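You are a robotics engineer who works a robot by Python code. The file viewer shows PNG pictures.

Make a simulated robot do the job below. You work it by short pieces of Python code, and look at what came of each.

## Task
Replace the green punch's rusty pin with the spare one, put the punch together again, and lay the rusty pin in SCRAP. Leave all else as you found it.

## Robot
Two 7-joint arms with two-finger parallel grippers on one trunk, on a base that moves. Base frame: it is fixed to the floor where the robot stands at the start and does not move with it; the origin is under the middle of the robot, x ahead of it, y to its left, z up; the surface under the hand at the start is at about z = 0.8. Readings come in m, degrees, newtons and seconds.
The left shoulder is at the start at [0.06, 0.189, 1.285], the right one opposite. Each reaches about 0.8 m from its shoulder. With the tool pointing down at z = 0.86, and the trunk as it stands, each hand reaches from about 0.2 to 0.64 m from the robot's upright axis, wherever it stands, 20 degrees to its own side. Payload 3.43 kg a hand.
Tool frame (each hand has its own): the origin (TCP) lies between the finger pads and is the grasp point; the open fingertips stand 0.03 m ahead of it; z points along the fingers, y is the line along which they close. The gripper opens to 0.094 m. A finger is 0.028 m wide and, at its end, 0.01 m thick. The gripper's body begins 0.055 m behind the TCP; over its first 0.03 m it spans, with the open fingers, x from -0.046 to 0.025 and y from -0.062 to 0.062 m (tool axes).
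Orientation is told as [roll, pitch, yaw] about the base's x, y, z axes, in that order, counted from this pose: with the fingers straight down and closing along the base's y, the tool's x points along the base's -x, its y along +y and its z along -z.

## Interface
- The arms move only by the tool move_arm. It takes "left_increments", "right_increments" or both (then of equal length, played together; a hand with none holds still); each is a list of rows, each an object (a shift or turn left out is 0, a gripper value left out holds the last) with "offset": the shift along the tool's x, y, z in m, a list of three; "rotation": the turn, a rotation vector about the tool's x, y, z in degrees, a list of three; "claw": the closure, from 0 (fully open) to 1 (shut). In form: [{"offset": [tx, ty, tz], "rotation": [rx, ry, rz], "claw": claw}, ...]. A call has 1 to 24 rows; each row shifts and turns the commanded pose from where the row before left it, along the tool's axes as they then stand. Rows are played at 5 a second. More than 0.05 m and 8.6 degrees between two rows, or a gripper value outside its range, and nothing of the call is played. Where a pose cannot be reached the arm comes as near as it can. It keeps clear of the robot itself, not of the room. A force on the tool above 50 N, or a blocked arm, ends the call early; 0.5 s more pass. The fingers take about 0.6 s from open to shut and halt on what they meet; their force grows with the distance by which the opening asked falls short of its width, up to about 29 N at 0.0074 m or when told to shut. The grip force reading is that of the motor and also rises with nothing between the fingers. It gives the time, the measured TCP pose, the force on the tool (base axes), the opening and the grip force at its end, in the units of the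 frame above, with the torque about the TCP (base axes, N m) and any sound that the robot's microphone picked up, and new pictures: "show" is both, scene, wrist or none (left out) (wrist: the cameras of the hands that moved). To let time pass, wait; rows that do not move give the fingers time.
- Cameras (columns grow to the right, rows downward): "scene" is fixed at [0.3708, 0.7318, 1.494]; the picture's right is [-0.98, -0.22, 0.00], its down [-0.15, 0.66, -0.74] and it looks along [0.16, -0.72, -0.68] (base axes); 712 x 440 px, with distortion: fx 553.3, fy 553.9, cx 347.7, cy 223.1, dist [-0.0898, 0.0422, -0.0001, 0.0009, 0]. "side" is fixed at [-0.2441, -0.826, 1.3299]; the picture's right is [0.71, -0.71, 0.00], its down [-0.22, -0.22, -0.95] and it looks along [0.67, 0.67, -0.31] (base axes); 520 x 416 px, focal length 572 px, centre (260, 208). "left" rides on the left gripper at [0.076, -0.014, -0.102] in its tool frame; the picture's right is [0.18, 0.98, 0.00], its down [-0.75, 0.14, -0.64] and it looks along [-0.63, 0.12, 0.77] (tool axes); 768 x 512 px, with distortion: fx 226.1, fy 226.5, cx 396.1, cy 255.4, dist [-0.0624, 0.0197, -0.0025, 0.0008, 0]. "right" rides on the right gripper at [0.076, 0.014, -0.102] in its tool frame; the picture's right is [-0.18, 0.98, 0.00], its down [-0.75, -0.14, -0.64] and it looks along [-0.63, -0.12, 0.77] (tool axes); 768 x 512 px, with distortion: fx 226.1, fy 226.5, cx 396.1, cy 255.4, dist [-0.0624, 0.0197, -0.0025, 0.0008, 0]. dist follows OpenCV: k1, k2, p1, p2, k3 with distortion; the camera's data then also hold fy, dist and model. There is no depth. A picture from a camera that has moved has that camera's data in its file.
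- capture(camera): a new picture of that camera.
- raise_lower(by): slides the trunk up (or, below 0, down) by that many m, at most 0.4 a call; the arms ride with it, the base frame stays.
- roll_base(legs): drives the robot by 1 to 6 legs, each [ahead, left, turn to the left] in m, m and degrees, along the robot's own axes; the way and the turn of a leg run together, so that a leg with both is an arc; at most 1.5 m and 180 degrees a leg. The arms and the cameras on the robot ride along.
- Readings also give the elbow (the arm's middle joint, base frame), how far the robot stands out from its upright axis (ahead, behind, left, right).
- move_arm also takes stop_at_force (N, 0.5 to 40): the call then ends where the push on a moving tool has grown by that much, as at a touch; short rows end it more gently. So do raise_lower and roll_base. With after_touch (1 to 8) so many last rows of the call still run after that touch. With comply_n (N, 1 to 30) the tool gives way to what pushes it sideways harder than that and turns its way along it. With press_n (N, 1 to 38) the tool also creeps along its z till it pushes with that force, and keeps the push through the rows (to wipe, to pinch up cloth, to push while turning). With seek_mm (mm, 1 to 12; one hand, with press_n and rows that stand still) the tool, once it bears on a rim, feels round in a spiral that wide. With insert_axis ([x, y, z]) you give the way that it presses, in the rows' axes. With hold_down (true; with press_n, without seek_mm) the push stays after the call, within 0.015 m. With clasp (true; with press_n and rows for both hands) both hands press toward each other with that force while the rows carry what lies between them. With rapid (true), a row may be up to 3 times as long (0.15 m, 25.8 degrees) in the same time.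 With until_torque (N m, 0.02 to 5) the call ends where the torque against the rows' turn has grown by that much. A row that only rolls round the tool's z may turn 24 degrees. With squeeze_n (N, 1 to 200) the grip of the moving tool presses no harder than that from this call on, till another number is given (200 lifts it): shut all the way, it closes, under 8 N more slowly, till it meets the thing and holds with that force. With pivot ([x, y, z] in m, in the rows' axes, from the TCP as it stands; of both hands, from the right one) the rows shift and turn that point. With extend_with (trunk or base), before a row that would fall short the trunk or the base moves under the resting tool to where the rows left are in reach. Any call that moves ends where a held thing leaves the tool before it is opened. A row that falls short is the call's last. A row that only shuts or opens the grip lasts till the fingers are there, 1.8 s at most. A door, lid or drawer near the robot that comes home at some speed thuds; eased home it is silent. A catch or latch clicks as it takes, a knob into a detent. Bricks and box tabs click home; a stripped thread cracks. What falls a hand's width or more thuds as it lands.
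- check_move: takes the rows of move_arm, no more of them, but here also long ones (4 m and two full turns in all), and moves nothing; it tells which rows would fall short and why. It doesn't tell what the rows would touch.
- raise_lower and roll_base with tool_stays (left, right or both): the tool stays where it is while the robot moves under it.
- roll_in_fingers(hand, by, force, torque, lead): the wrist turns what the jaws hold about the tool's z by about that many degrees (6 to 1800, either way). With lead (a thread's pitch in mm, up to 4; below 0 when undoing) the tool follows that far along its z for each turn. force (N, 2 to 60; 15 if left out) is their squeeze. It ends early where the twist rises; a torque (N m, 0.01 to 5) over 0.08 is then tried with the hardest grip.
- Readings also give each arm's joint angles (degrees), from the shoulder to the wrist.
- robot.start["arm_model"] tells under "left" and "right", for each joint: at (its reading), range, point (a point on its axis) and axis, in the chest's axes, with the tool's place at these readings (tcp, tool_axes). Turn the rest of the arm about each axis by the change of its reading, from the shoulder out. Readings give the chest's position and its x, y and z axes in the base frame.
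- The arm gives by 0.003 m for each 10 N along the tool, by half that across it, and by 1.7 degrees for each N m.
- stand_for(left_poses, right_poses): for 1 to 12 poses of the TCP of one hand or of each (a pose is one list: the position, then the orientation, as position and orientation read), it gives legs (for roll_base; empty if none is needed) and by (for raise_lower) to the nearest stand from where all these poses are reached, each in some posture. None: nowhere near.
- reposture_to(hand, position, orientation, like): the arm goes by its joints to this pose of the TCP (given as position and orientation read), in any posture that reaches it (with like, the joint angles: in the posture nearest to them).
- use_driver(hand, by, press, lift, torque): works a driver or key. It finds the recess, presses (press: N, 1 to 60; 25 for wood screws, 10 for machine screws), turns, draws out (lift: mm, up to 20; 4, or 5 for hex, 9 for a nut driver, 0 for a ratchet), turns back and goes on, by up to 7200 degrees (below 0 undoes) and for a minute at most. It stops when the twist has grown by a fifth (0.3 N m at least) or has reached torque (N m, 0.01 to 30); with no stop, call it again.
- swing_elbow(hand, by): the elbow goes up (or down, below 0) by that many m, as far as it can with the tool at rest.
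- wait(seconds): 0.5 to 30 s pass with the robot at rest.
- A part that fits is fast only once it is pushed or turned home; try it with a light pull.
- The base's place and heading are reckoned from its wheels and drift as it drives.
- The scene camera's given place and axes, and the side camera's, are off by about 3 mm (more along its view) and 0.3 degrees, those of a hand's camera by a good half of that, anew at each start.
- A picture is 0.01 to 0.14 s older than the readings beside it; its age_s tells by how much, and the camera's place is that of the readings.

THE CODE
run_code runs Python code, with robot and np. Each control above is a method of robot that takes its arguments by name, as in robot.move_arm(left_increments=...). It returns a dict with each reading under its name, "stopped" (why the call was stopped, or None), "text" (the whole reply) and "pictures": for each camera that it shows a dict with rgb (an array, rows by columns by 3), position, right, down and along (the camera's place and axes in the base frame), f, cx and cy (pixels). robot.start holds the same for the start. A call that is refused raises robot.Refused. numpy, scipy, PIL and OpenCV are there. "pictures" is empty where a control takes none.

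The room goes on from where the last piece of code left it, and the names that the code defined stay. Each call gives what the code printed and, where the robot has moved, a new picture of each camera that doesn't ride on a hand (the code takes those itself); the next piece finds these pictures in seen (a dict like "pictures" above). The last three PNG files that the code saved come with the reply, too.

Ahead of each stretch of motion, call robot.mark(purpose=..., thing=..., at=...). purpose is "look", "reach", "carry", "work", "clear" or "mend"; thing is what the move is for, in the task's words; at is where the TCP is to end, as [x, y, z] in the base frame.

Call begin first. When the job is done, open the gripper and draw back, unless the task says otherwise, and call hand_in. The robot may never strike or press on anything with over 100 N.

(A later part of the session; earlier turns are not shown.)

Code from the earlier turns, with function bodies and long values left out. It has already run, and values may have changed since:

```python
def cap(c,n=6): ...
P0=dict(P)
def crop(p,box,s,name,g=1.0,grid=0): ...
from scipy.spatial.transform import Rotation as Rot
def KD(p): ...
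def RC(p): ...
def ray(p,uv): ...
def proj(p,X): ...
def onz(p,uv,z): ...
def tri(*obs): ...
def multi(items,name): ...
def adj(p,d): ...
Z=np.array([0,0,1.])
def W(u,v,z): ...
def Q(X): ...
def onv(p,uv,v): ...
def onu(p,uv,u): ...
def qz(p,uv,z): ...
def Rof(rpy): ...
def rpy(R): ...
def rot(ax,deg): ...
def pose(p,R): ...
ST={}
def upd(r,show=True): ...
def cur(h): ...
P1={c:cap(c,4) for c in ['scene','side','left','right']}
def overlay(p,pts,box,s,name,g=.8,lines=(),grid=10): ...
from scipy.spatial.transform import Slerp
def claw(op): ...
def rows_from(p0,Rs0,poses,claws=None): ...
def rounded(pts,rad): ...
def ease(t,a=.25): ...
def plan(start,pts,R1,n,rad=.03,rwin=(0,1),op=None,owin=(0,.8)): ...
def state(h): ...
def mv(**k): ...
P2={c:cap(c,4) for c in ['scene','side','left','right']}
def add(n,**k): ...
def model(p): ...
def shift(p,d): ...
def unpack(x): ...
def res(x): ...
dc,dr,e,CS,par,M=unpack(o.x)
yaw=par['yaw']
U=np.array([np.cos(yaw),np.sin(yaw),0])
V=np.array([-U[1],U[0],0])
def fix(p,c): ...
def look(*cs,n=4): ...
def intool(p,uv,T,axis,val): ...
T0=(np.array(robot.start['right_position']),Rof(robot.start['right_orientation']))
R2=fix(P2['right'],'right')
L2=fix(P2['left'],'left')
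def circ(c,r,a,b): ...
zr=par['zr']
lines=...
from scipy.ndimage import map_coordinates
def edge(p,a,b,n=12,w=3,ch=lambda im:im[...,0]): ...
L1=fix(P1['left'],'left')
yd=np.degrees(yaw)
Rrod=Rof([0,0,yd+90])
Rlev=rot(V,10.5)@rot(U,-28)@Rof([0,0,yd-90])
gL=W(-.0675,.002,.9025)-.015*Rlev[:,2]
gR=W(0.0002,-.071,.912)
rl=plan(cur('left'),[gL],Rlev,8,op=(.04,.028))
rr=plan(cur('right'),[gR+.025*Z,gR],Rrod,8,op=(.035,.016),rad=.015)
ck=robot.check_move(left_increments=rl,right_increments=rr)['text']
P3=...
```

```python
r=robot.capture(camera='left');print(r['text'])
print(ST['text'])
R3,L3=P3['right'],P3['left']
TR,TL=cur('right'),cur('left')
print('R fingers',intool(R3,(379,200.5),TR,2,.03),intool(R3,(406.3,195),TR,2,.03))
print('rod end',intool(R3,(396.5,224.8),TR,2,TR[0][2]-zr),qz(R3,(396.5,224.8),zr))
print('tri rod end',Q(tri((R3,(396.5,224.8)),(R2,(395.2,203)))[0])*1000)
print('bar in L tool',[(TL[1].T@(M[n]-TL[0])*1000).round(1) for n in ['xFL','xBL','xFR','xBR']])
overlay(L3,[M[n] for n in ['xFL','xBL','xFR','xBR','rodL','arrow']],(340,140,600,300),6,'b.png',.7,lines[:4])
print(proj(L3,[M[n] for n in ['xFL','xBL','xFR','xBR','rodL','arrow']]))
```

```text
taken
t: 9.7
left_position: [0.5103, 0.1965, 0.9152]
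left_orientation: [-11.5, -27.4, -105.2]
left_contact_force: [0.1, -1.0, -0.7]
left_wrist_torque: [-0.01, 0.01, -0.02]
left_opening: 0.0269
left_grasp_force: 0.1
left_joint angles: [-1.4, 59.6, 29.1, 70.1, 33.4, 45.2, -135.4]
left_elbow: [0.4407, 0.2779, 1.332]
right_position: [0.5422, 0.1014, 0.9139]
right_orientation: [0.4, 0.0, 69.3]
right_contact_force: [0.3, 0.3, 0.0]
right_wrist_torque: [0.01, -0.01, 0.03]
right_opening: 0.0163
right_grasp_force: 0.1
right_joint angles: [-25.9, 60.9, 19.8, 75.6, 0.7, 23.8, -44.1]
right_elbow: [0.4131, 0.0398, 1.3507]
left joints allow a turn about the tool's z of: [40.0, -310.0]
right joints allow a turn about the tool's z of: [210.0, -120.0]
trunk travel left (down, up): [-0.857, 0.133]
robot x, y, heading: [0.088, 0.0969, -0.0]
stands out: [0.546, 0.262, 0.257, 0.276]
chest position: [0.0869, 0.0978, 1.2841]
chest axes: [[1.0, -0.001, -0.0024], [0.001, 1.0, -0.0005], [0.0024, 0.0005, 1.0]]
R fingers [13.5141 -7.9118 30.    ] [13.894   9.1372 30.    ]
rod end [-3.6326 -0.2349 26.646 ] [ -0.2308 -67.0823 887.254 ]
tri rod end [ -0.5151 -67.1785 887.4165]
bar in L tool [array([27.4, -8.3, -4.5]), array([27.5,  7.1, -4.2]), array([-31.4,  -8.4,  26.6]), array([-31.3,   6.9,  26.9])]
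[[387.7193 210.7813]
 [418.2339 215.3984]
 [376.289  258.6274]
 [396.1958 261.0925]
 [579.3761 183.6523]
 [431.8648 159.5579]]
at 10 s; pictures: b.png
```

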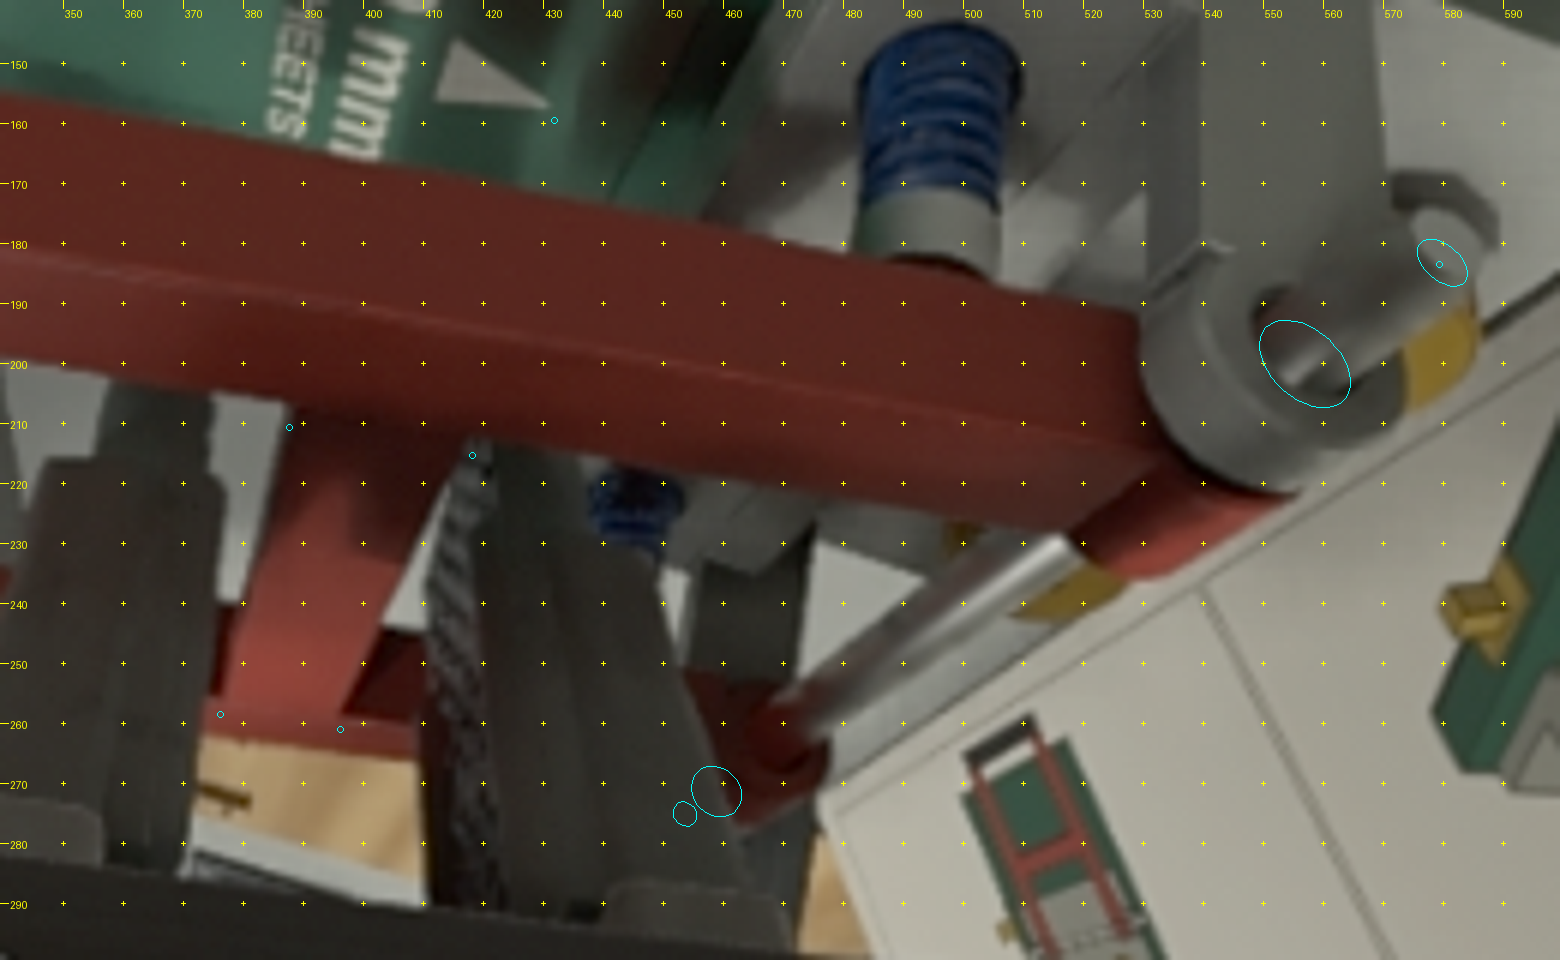

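```python
robot.mark(purpose='reach',thing="punch's lever and hinge rod",at=gR.tolist())
mv(left_increments=[{'offset':[0,-.0015,0],'claw':claw(.02)},{},{'claw':1},{},{},{}],
   right_increments=[{'offset':[0,-.0006,.0018],'claw':claw(.012)},{},{'claw':1},{},{},{}])
P4=look()
crop(P4['right'],(320,150,520,310),7,'a.png',.7,10)
crop(P4['left'],(340,140,600,300),6,'b.png',.7,10)
```

```text
t 11.3 stopped: None ["left joints allow a turn about the tool's z of: [40.0, -310.0]", "right joints allow a turn about the tool's z of: [210.0, -120.0]"]
left Q [-63.8   7.  915.5] rpy [-11.4, -27.4, -105.5] F [ 3.   0.7 -0.8] T [ 0.   -0.04  0.05] op 0.0186 gf 28.9 j [-1.4, 59.6, 29.1, 70.1, 33.2, 45.3, -135.6]
right Q [ -0.7 -71.  910.1] rpy [0.1, -0.1, 69.2] F [-2.1 -1.7 -0.2] T [-0.06  0.07  0.  ] op 0.0068 gf 29.8 j [-25.8, 61.2, 20.0, 75.5, 0.6, 23.3, -44.0]
at 11 s; pictures: scene, side, a.png, b.png
```

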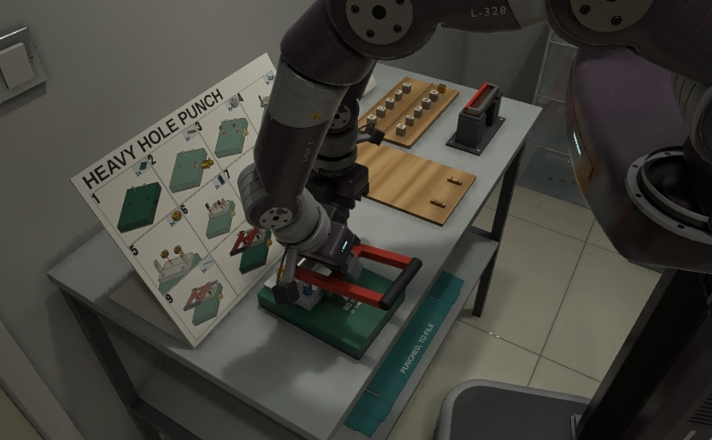

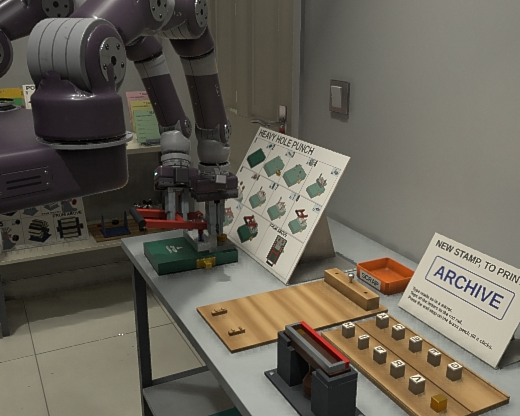

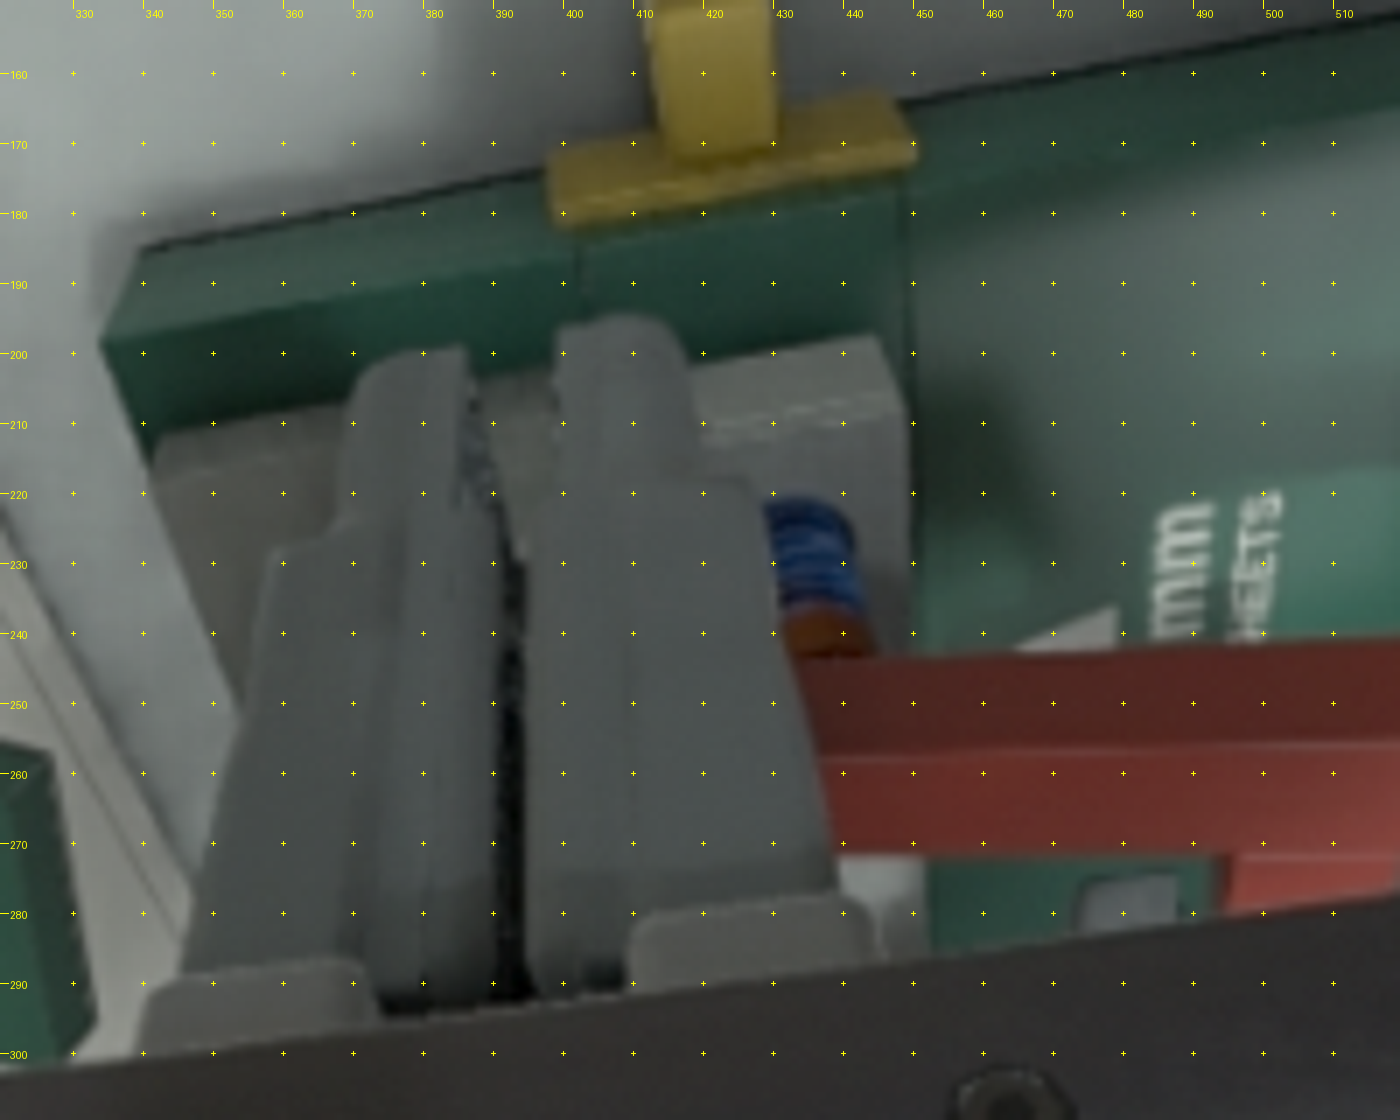

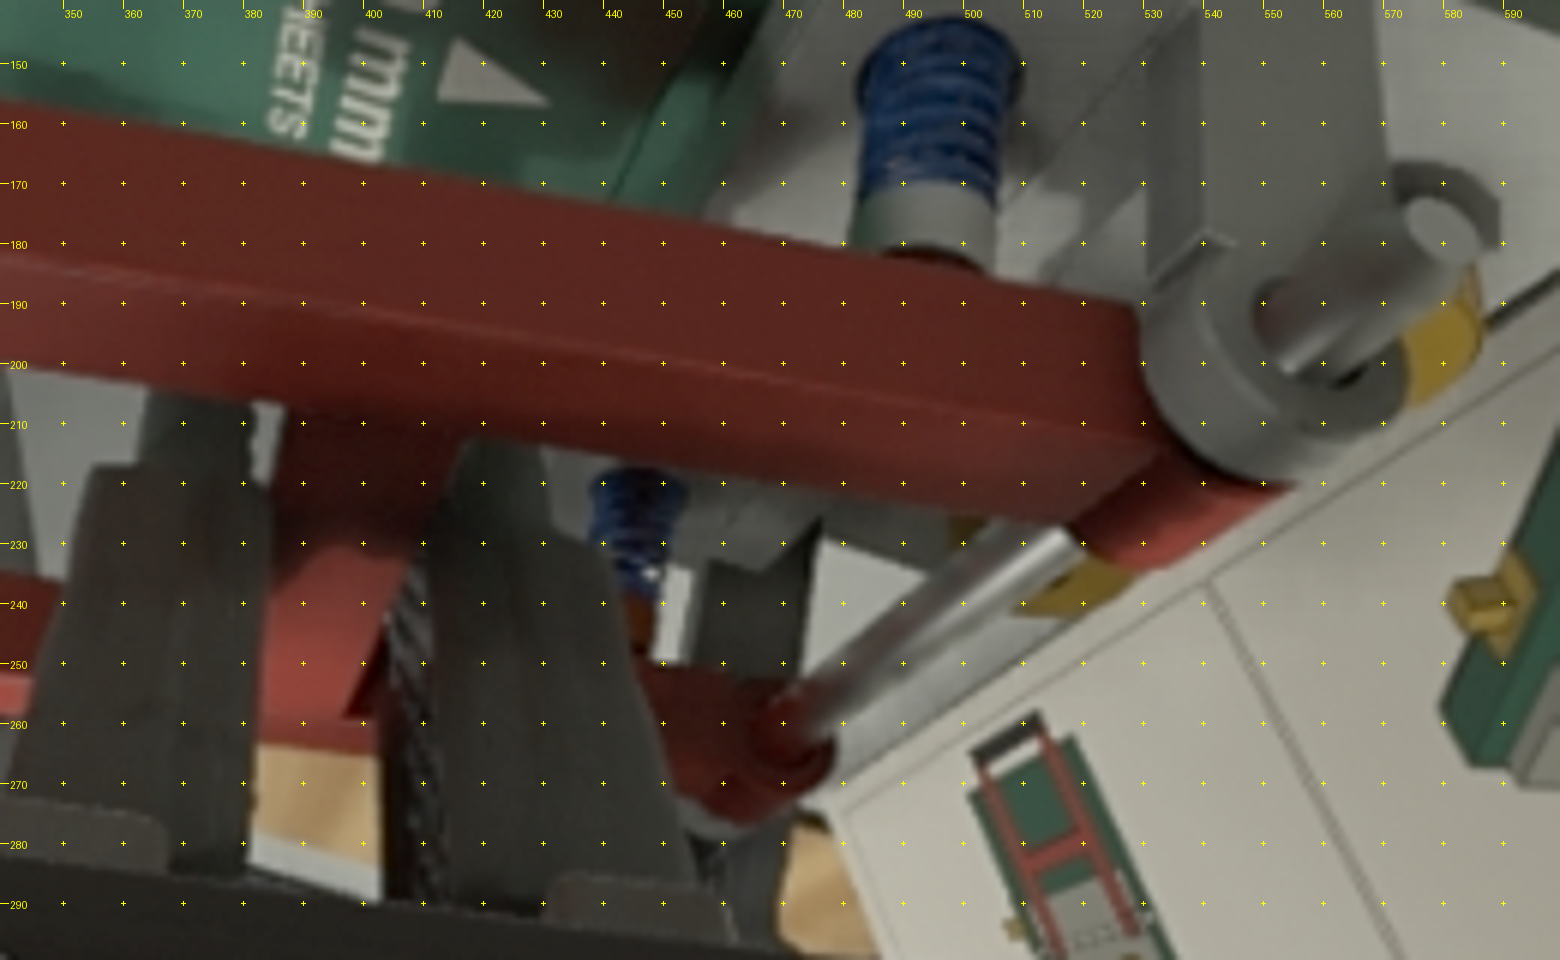

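```python
print(onv(CS['R'],(618.5,241.3),.0333),onv(CS['R'],(627.5,246),.0333))
print(onv(CS['R1'],(567.5,199.3),.0333),onv(CS['R1'],(574.3,203.8),.0333))
print(onv(CS['L1'],(152,95),-.0333),onv(CS['L1'],(144,96.5),-.0333))
multi([(CS['S'],(345,240,375,270),17,0.6,5),(CS['L1'],(138,85,168,120),17,0.6,5),(CS['R1'],(552,190,582,220),17,0.6,5)],'a.png')
crop(P4['side'],(125,170,255,280),10,'b.png',0.75,10)
print(robot.capture(camera='left')['left_opening'])
```

```text
[-71.5978  33.3    893.9556] [-73.8898  33.3    908.1582]
[-72.8717  33.3    895.0726] [-73.5533  33.3    908.2817]
[-74.2836 -33.3    900.1245] [-73.4949 -33.3    908.1557]
Traceback (most recent call last):
  File "code20", line 7, in <module>
    print(robot.capture(camera='left')['left_opening'])
          ~~~~~~~~~~~~~~~~~~~~~~~~~~~~^^^^^^^^^^^^^^^^
KeyError: 'left_opening'
at 11 s; pictures: a.png, b.png
```

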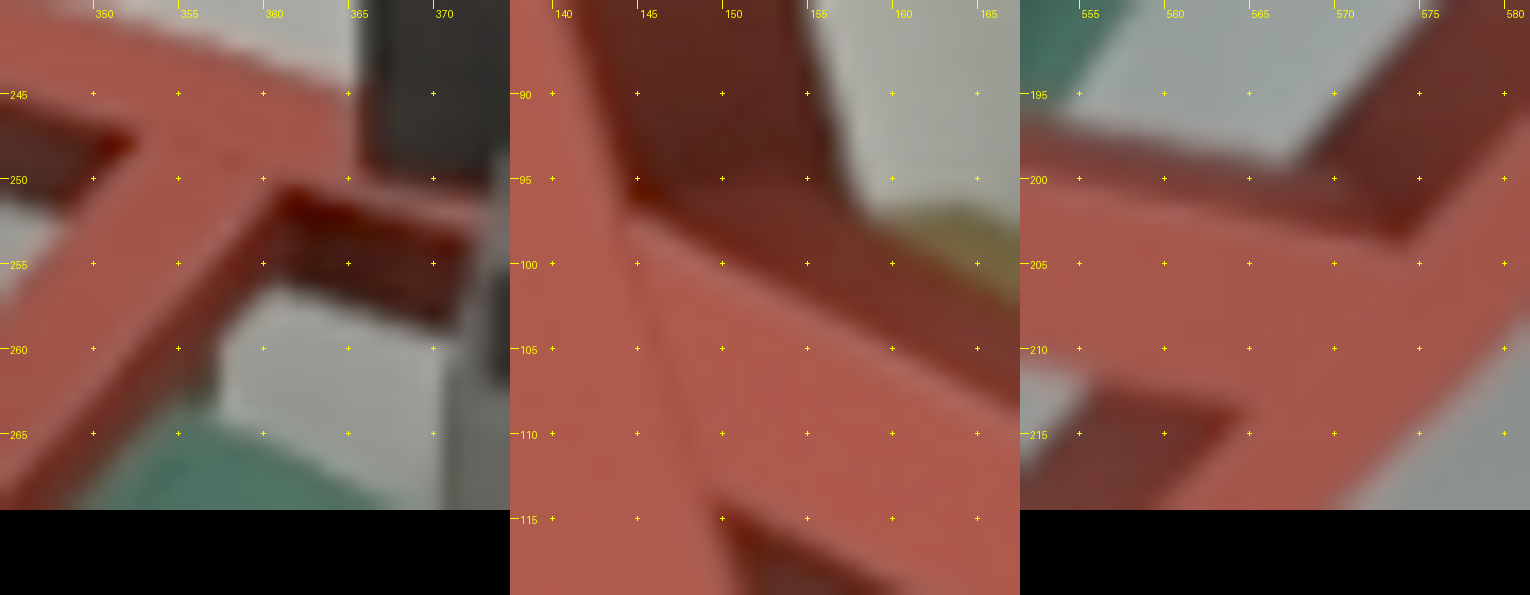

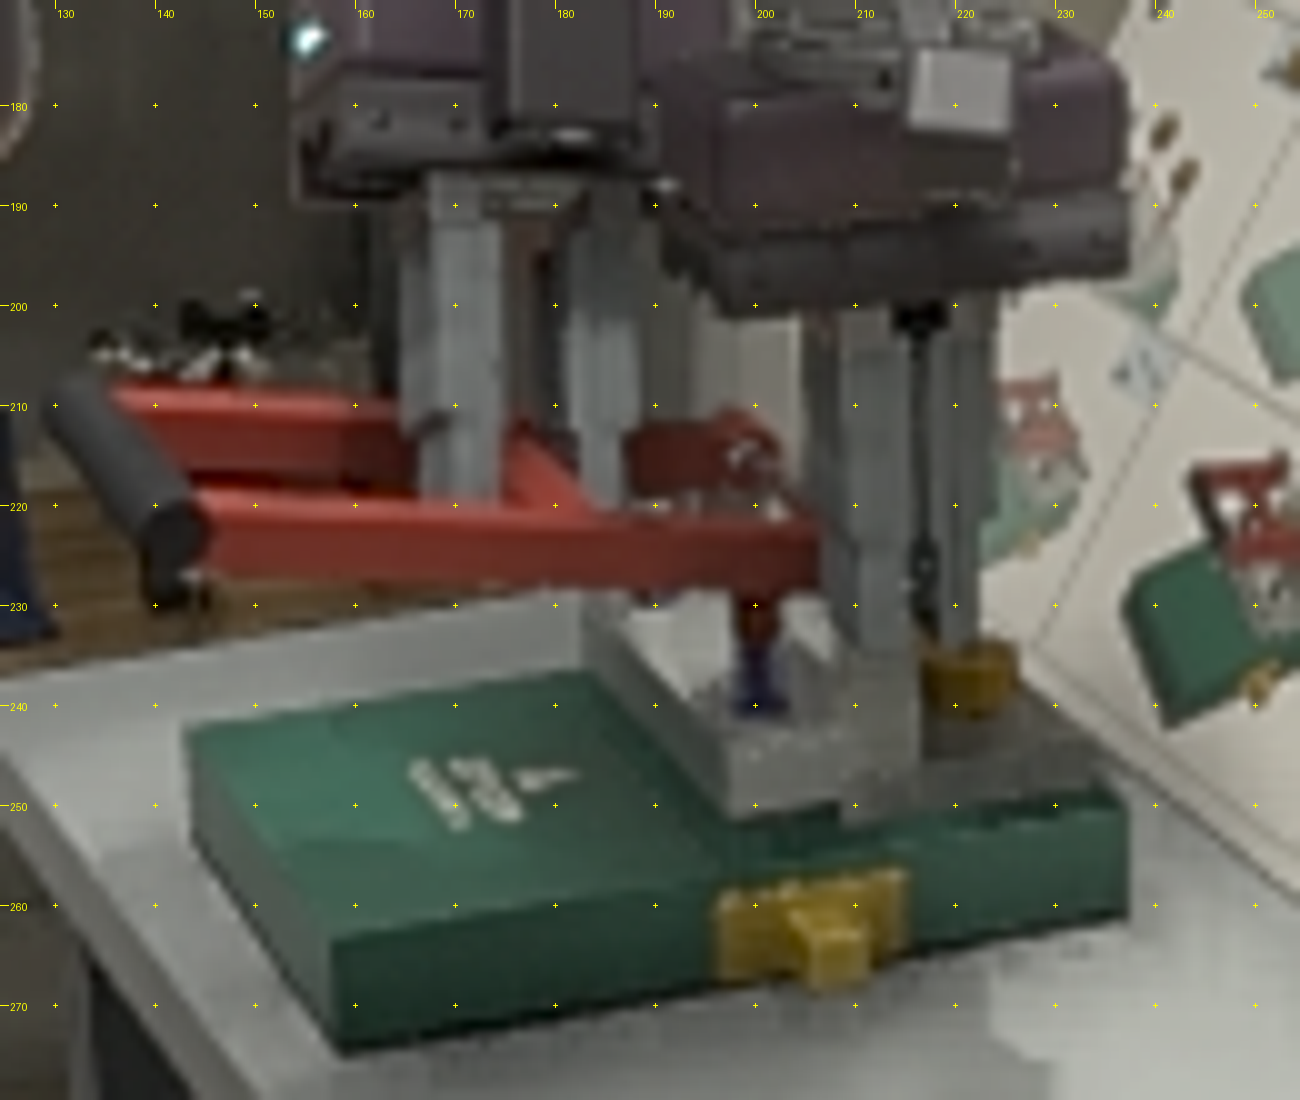

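```python
multi([(P0['right'],(250,200,350,315),8,0.5,10),(P0['right'],(460,170,560,290),8,0.5,10)],'a.png')
multi([(P0['left'],(245,175,345,290),8,0.5,10),(P0['left'],(445,200,545,315),8,0.5,10)],'b.png')
multi([(P3['left'],(345,190,445,300),8,0.5,10),(P4['left'],(345,190,445,300),8,0.5,10)],'c.png')
for uv in [(406.3,195),(407.5,207),(408.5,217),(404,222),(404.3,235),(406,255),(406.5,272),(409,290),(379,200.5),(376.5,212),(376,222),(380,224),(380.5,235),(379.5,260),(379,290)]: print(uv,intool(R3,uv,TR,0,.0137))
```

```text
(406.3, 195) [13.7     9.1218 30.4161]
(407.5, 207) [13.7     9.2045 15.1035]
(408.5, 217) [13.7     9.2648  4.2501]
(404, 222) [13.7     6.7831  0.1309]
(404.3, 235) [ 13.7      6.5791 -11.2326]
(406, 255) [ 13.7      6.8392 -25.7857]
(406.5, 272) [ 13.7      6.6605 -35.8591]
(409, 290) [ 13.7      7.1967 -45.0125]
(379, 200.5) [13.7    -7.8443 29.6039]
(376.5, 212) [13.7    -8.4871 15.5573]
(376, 222) [13.7    -8.0419  4.7348]
(380, 224) [13.7    -5.7312  2.0592]
(380.5, 235) [13.7    -4.9421 -8.0738]
(379.5, 260) [ 13.7     -4.43   -26.4795]
(379, 290) [ 13.7     -3.7171 -43.1795]
at 11 s; pictures: a.png, b.png, c.png
```

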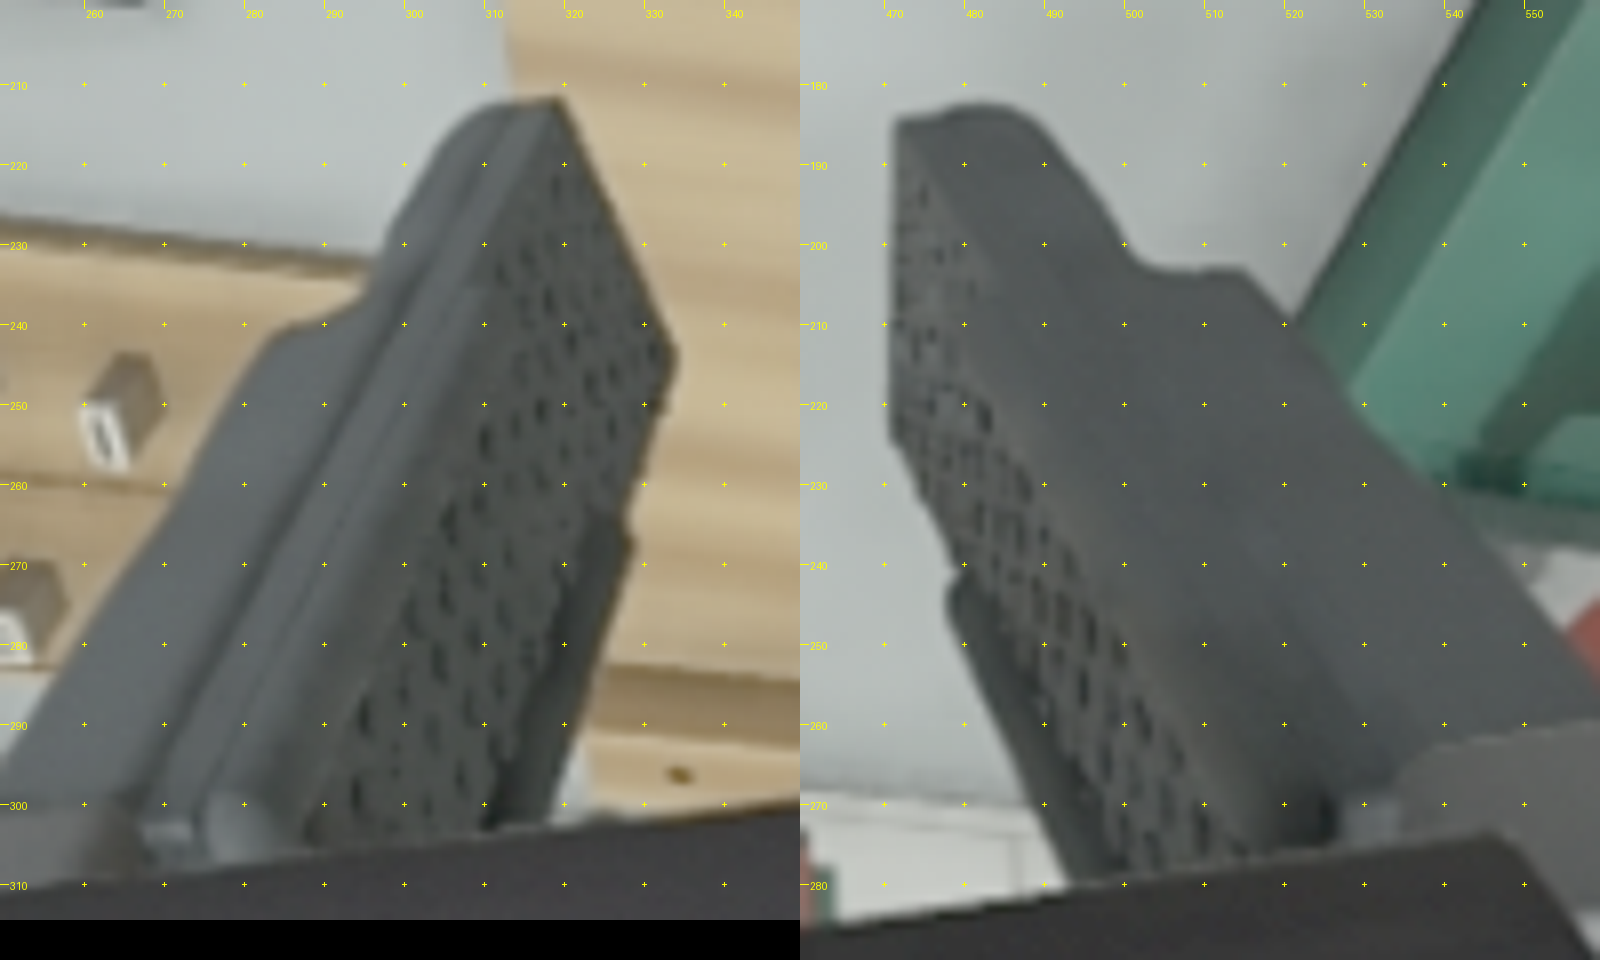

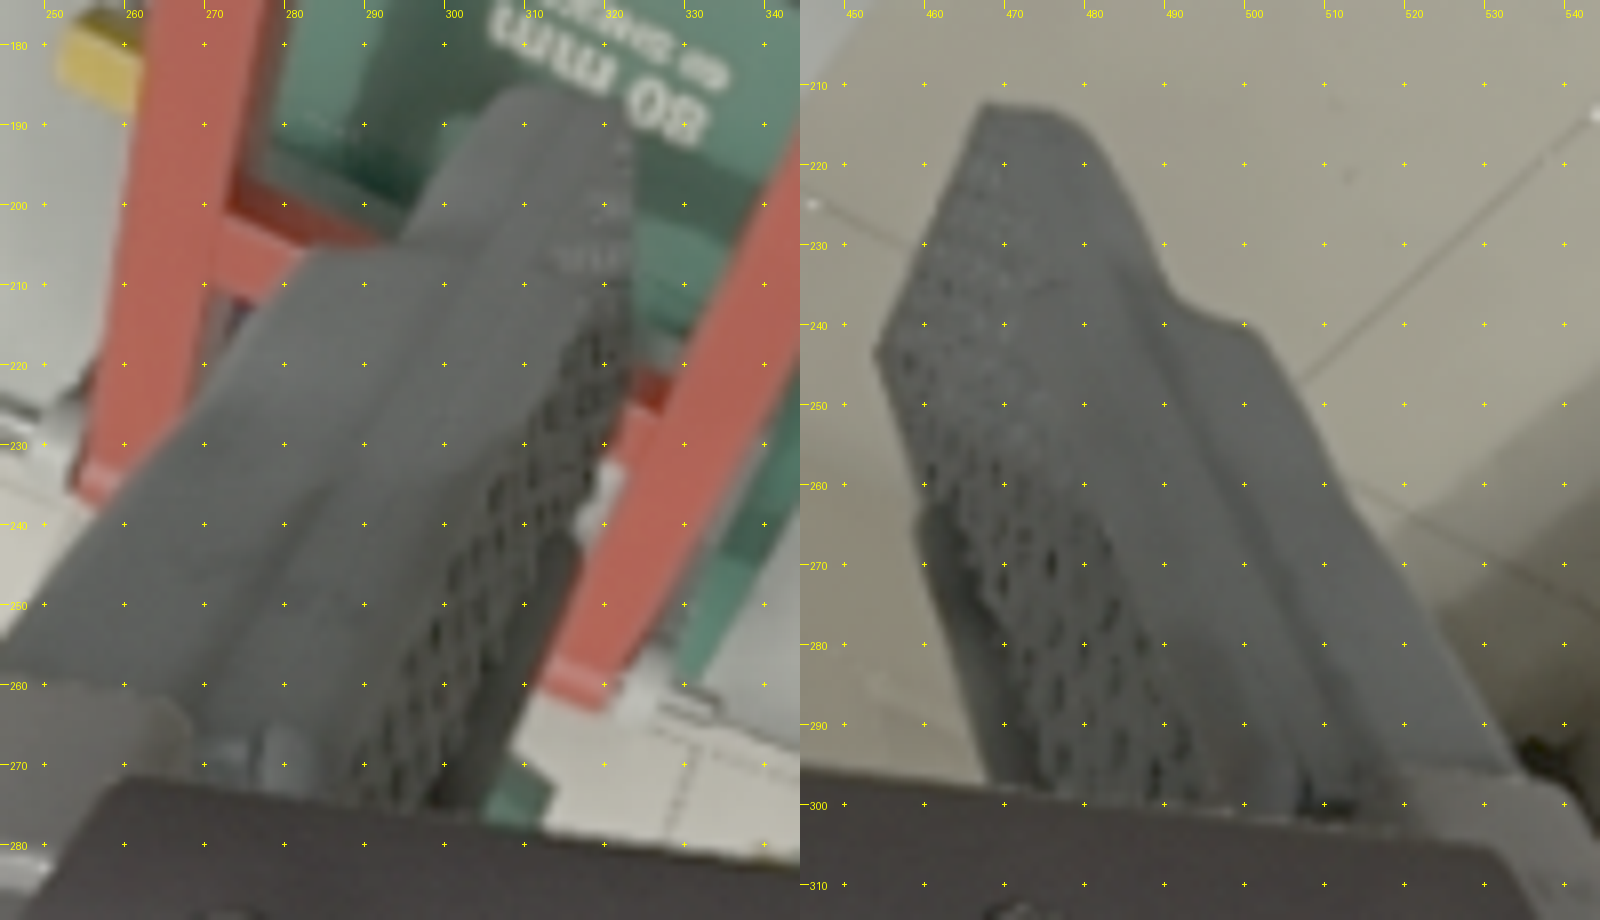

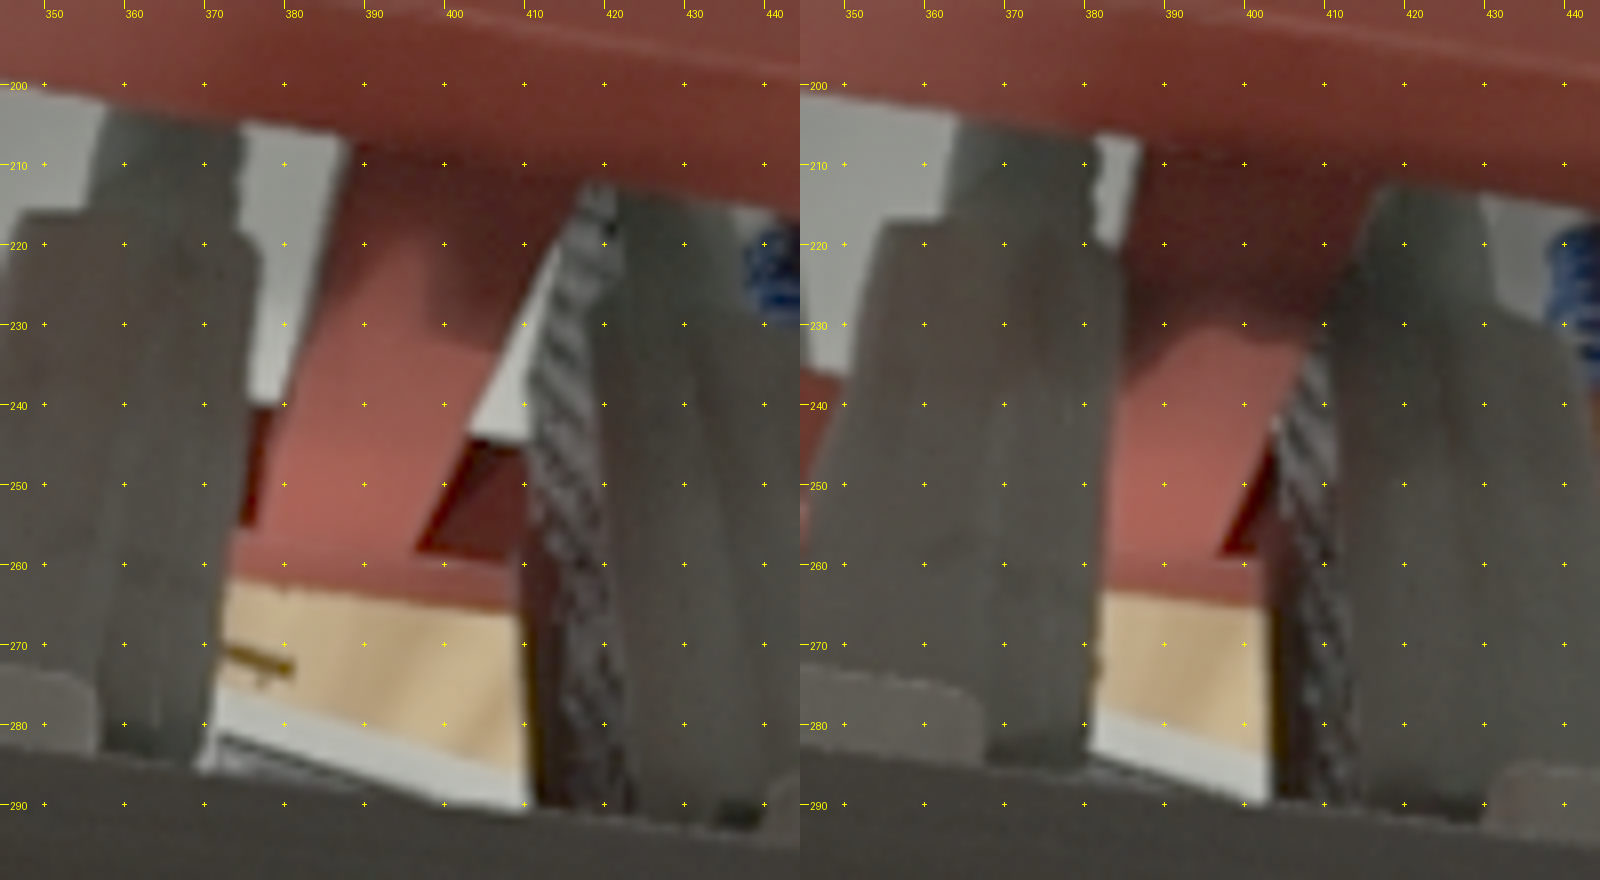

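```python
robot.mark(purpose='mend',thing="punch's lever",at=(gL-.0065*Rlev[:,2]).tolist())
mv(left_increments=[{'claw':claw(.026)},{},{'offset':[-.0005,.0002,-.003]},{'offset':[-.0005,.0002,-.0035]},{},{'claw':1},{},{},{}])
P4=look()
crop(P4['left'],(340,140,600,300),6,'b.png',.7,10)
```

```text
t 13.8 stopped: None ["left joints allow a turn about the tool's z of: [40.0, -310.0]"]
left Q [-64.4   9.7 921.8] rpy [-11.3, -27.4, -105.4] F [ 2.3 -0.6  0.4] T [0.03 0.   0.08] op 0.0143 gf 29.1 j [-1.2, 58.6, 29.0, 70.7, 32.9, 45.7, -135.3]
right Q [ -0.8 -70.8 910.2] rpy [0.1, -0.1, 69.2] F [-2.5 -0.6  0. ] T [-0.04  0.04  0.03] op 0.0068 gf 28.8 j [-25.9, 61.2, 20.0, 75.5, 0.6, 23.3, -44.0]
at 14 s; pictures: scene, side, b.png
```

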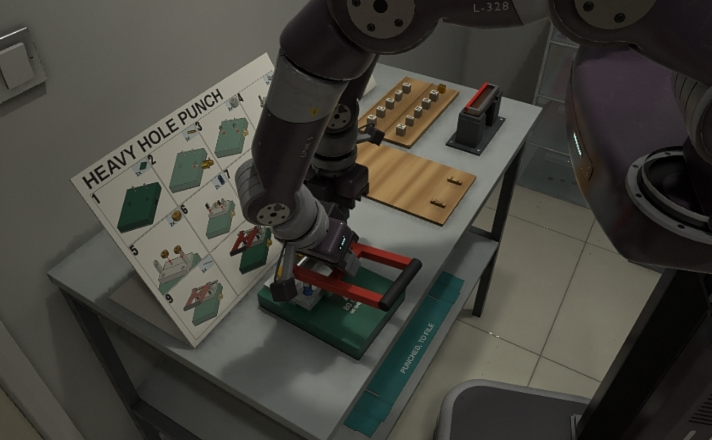

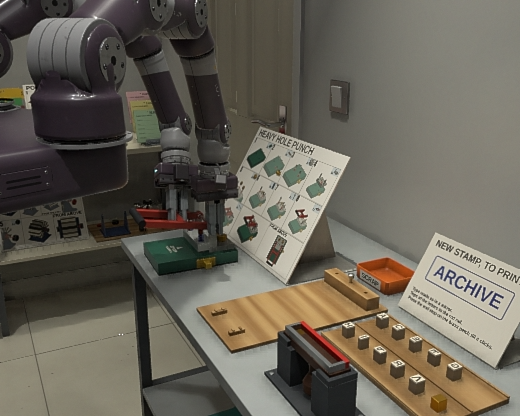

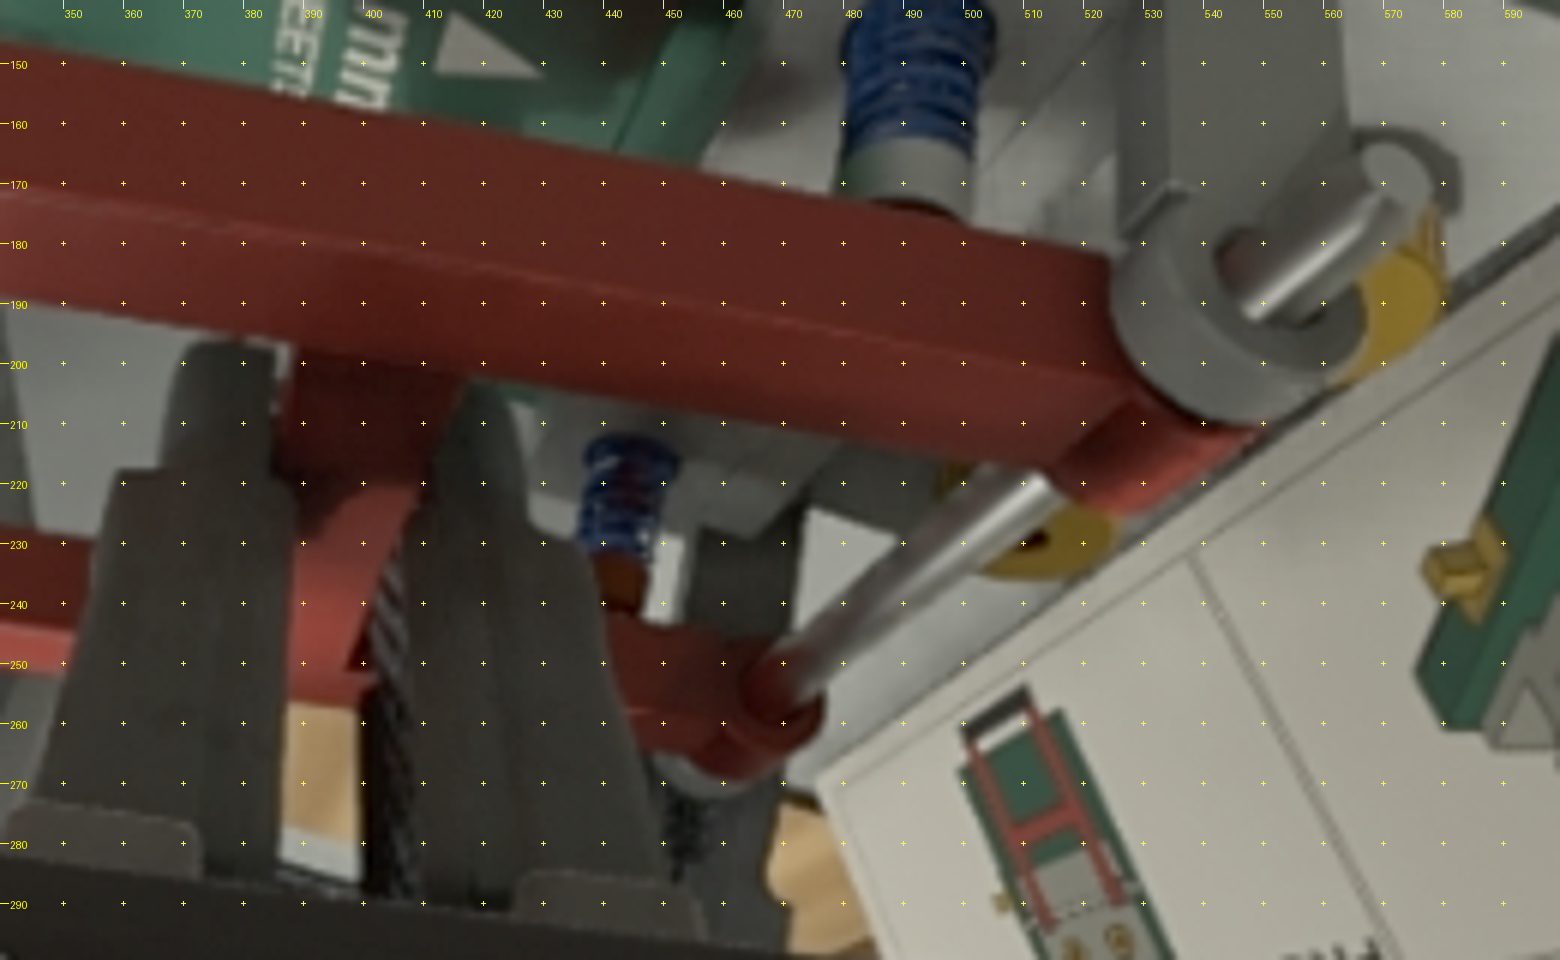

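```python
TLh,TRh=cur('left'),cur('right'); JLh=ST['left_joint angles']; JRh=ST['right_joint angles']
CMD={'left':TLh,'right':TRh}
def lin(h,d,n,R=None,cl=None):
    p0,Ra=CMD[h];d=np.array(d);p1=p0+d[0]*U+d[1]*V+d[2]*Z;R=Ra if R is None else R
    sl=Slerp([0,1],Rot.from_matrix([Ra,R]))
    rows=rows_from(p0,Ra,[(p0+(p1-p0)*i/n,sl(i/n).as_matrix()) for i in range(1,n+1)]);CMD[h]=(p1,R)
    if cl is not None: rows[0]['claw']=cl
    return rows
robot.mark(purpose='work',thing="hinge rod",at=(TRh[0]-.127*V).tolist())
mv(right_increments=lin('right',[0,-.04,0],10),stop_at_force=20)
P5=look()
crop(P5['right'],(300,150,520,310),6,'a.png',.7,10)
crop(P5['left'],(340,140,600,300),6,'b.png',.7,10)
```

```text
t 16.2 stopped: None ["right joints allow a turn about the tool's z of: [220.0, -120.0]"]
left Q [-64.6   9.7 921.7] rpy [-11.1, -27.5, -105.7] F [ 2.8 -1.   0.2] T [ 0.02 -0.11  0.02] op 0.0143 gf 29.6 j [-1.2, 58.5, 29.1, 70.8, 33.0, 45.6, -135.5]
right Q [   0.6 -109.5  909.9] rpy [0.1, -0.3, 69.4] F [-1.3  2.2  0.2] T [0.04 0.07 0.12] op 0.0068 gf 29.1 j [-22.2, 57.2, 23.4, 81.2, 0.9, 17.9, -48.1]
at 16 s; pictures: scene, side, a.png, b.png
```

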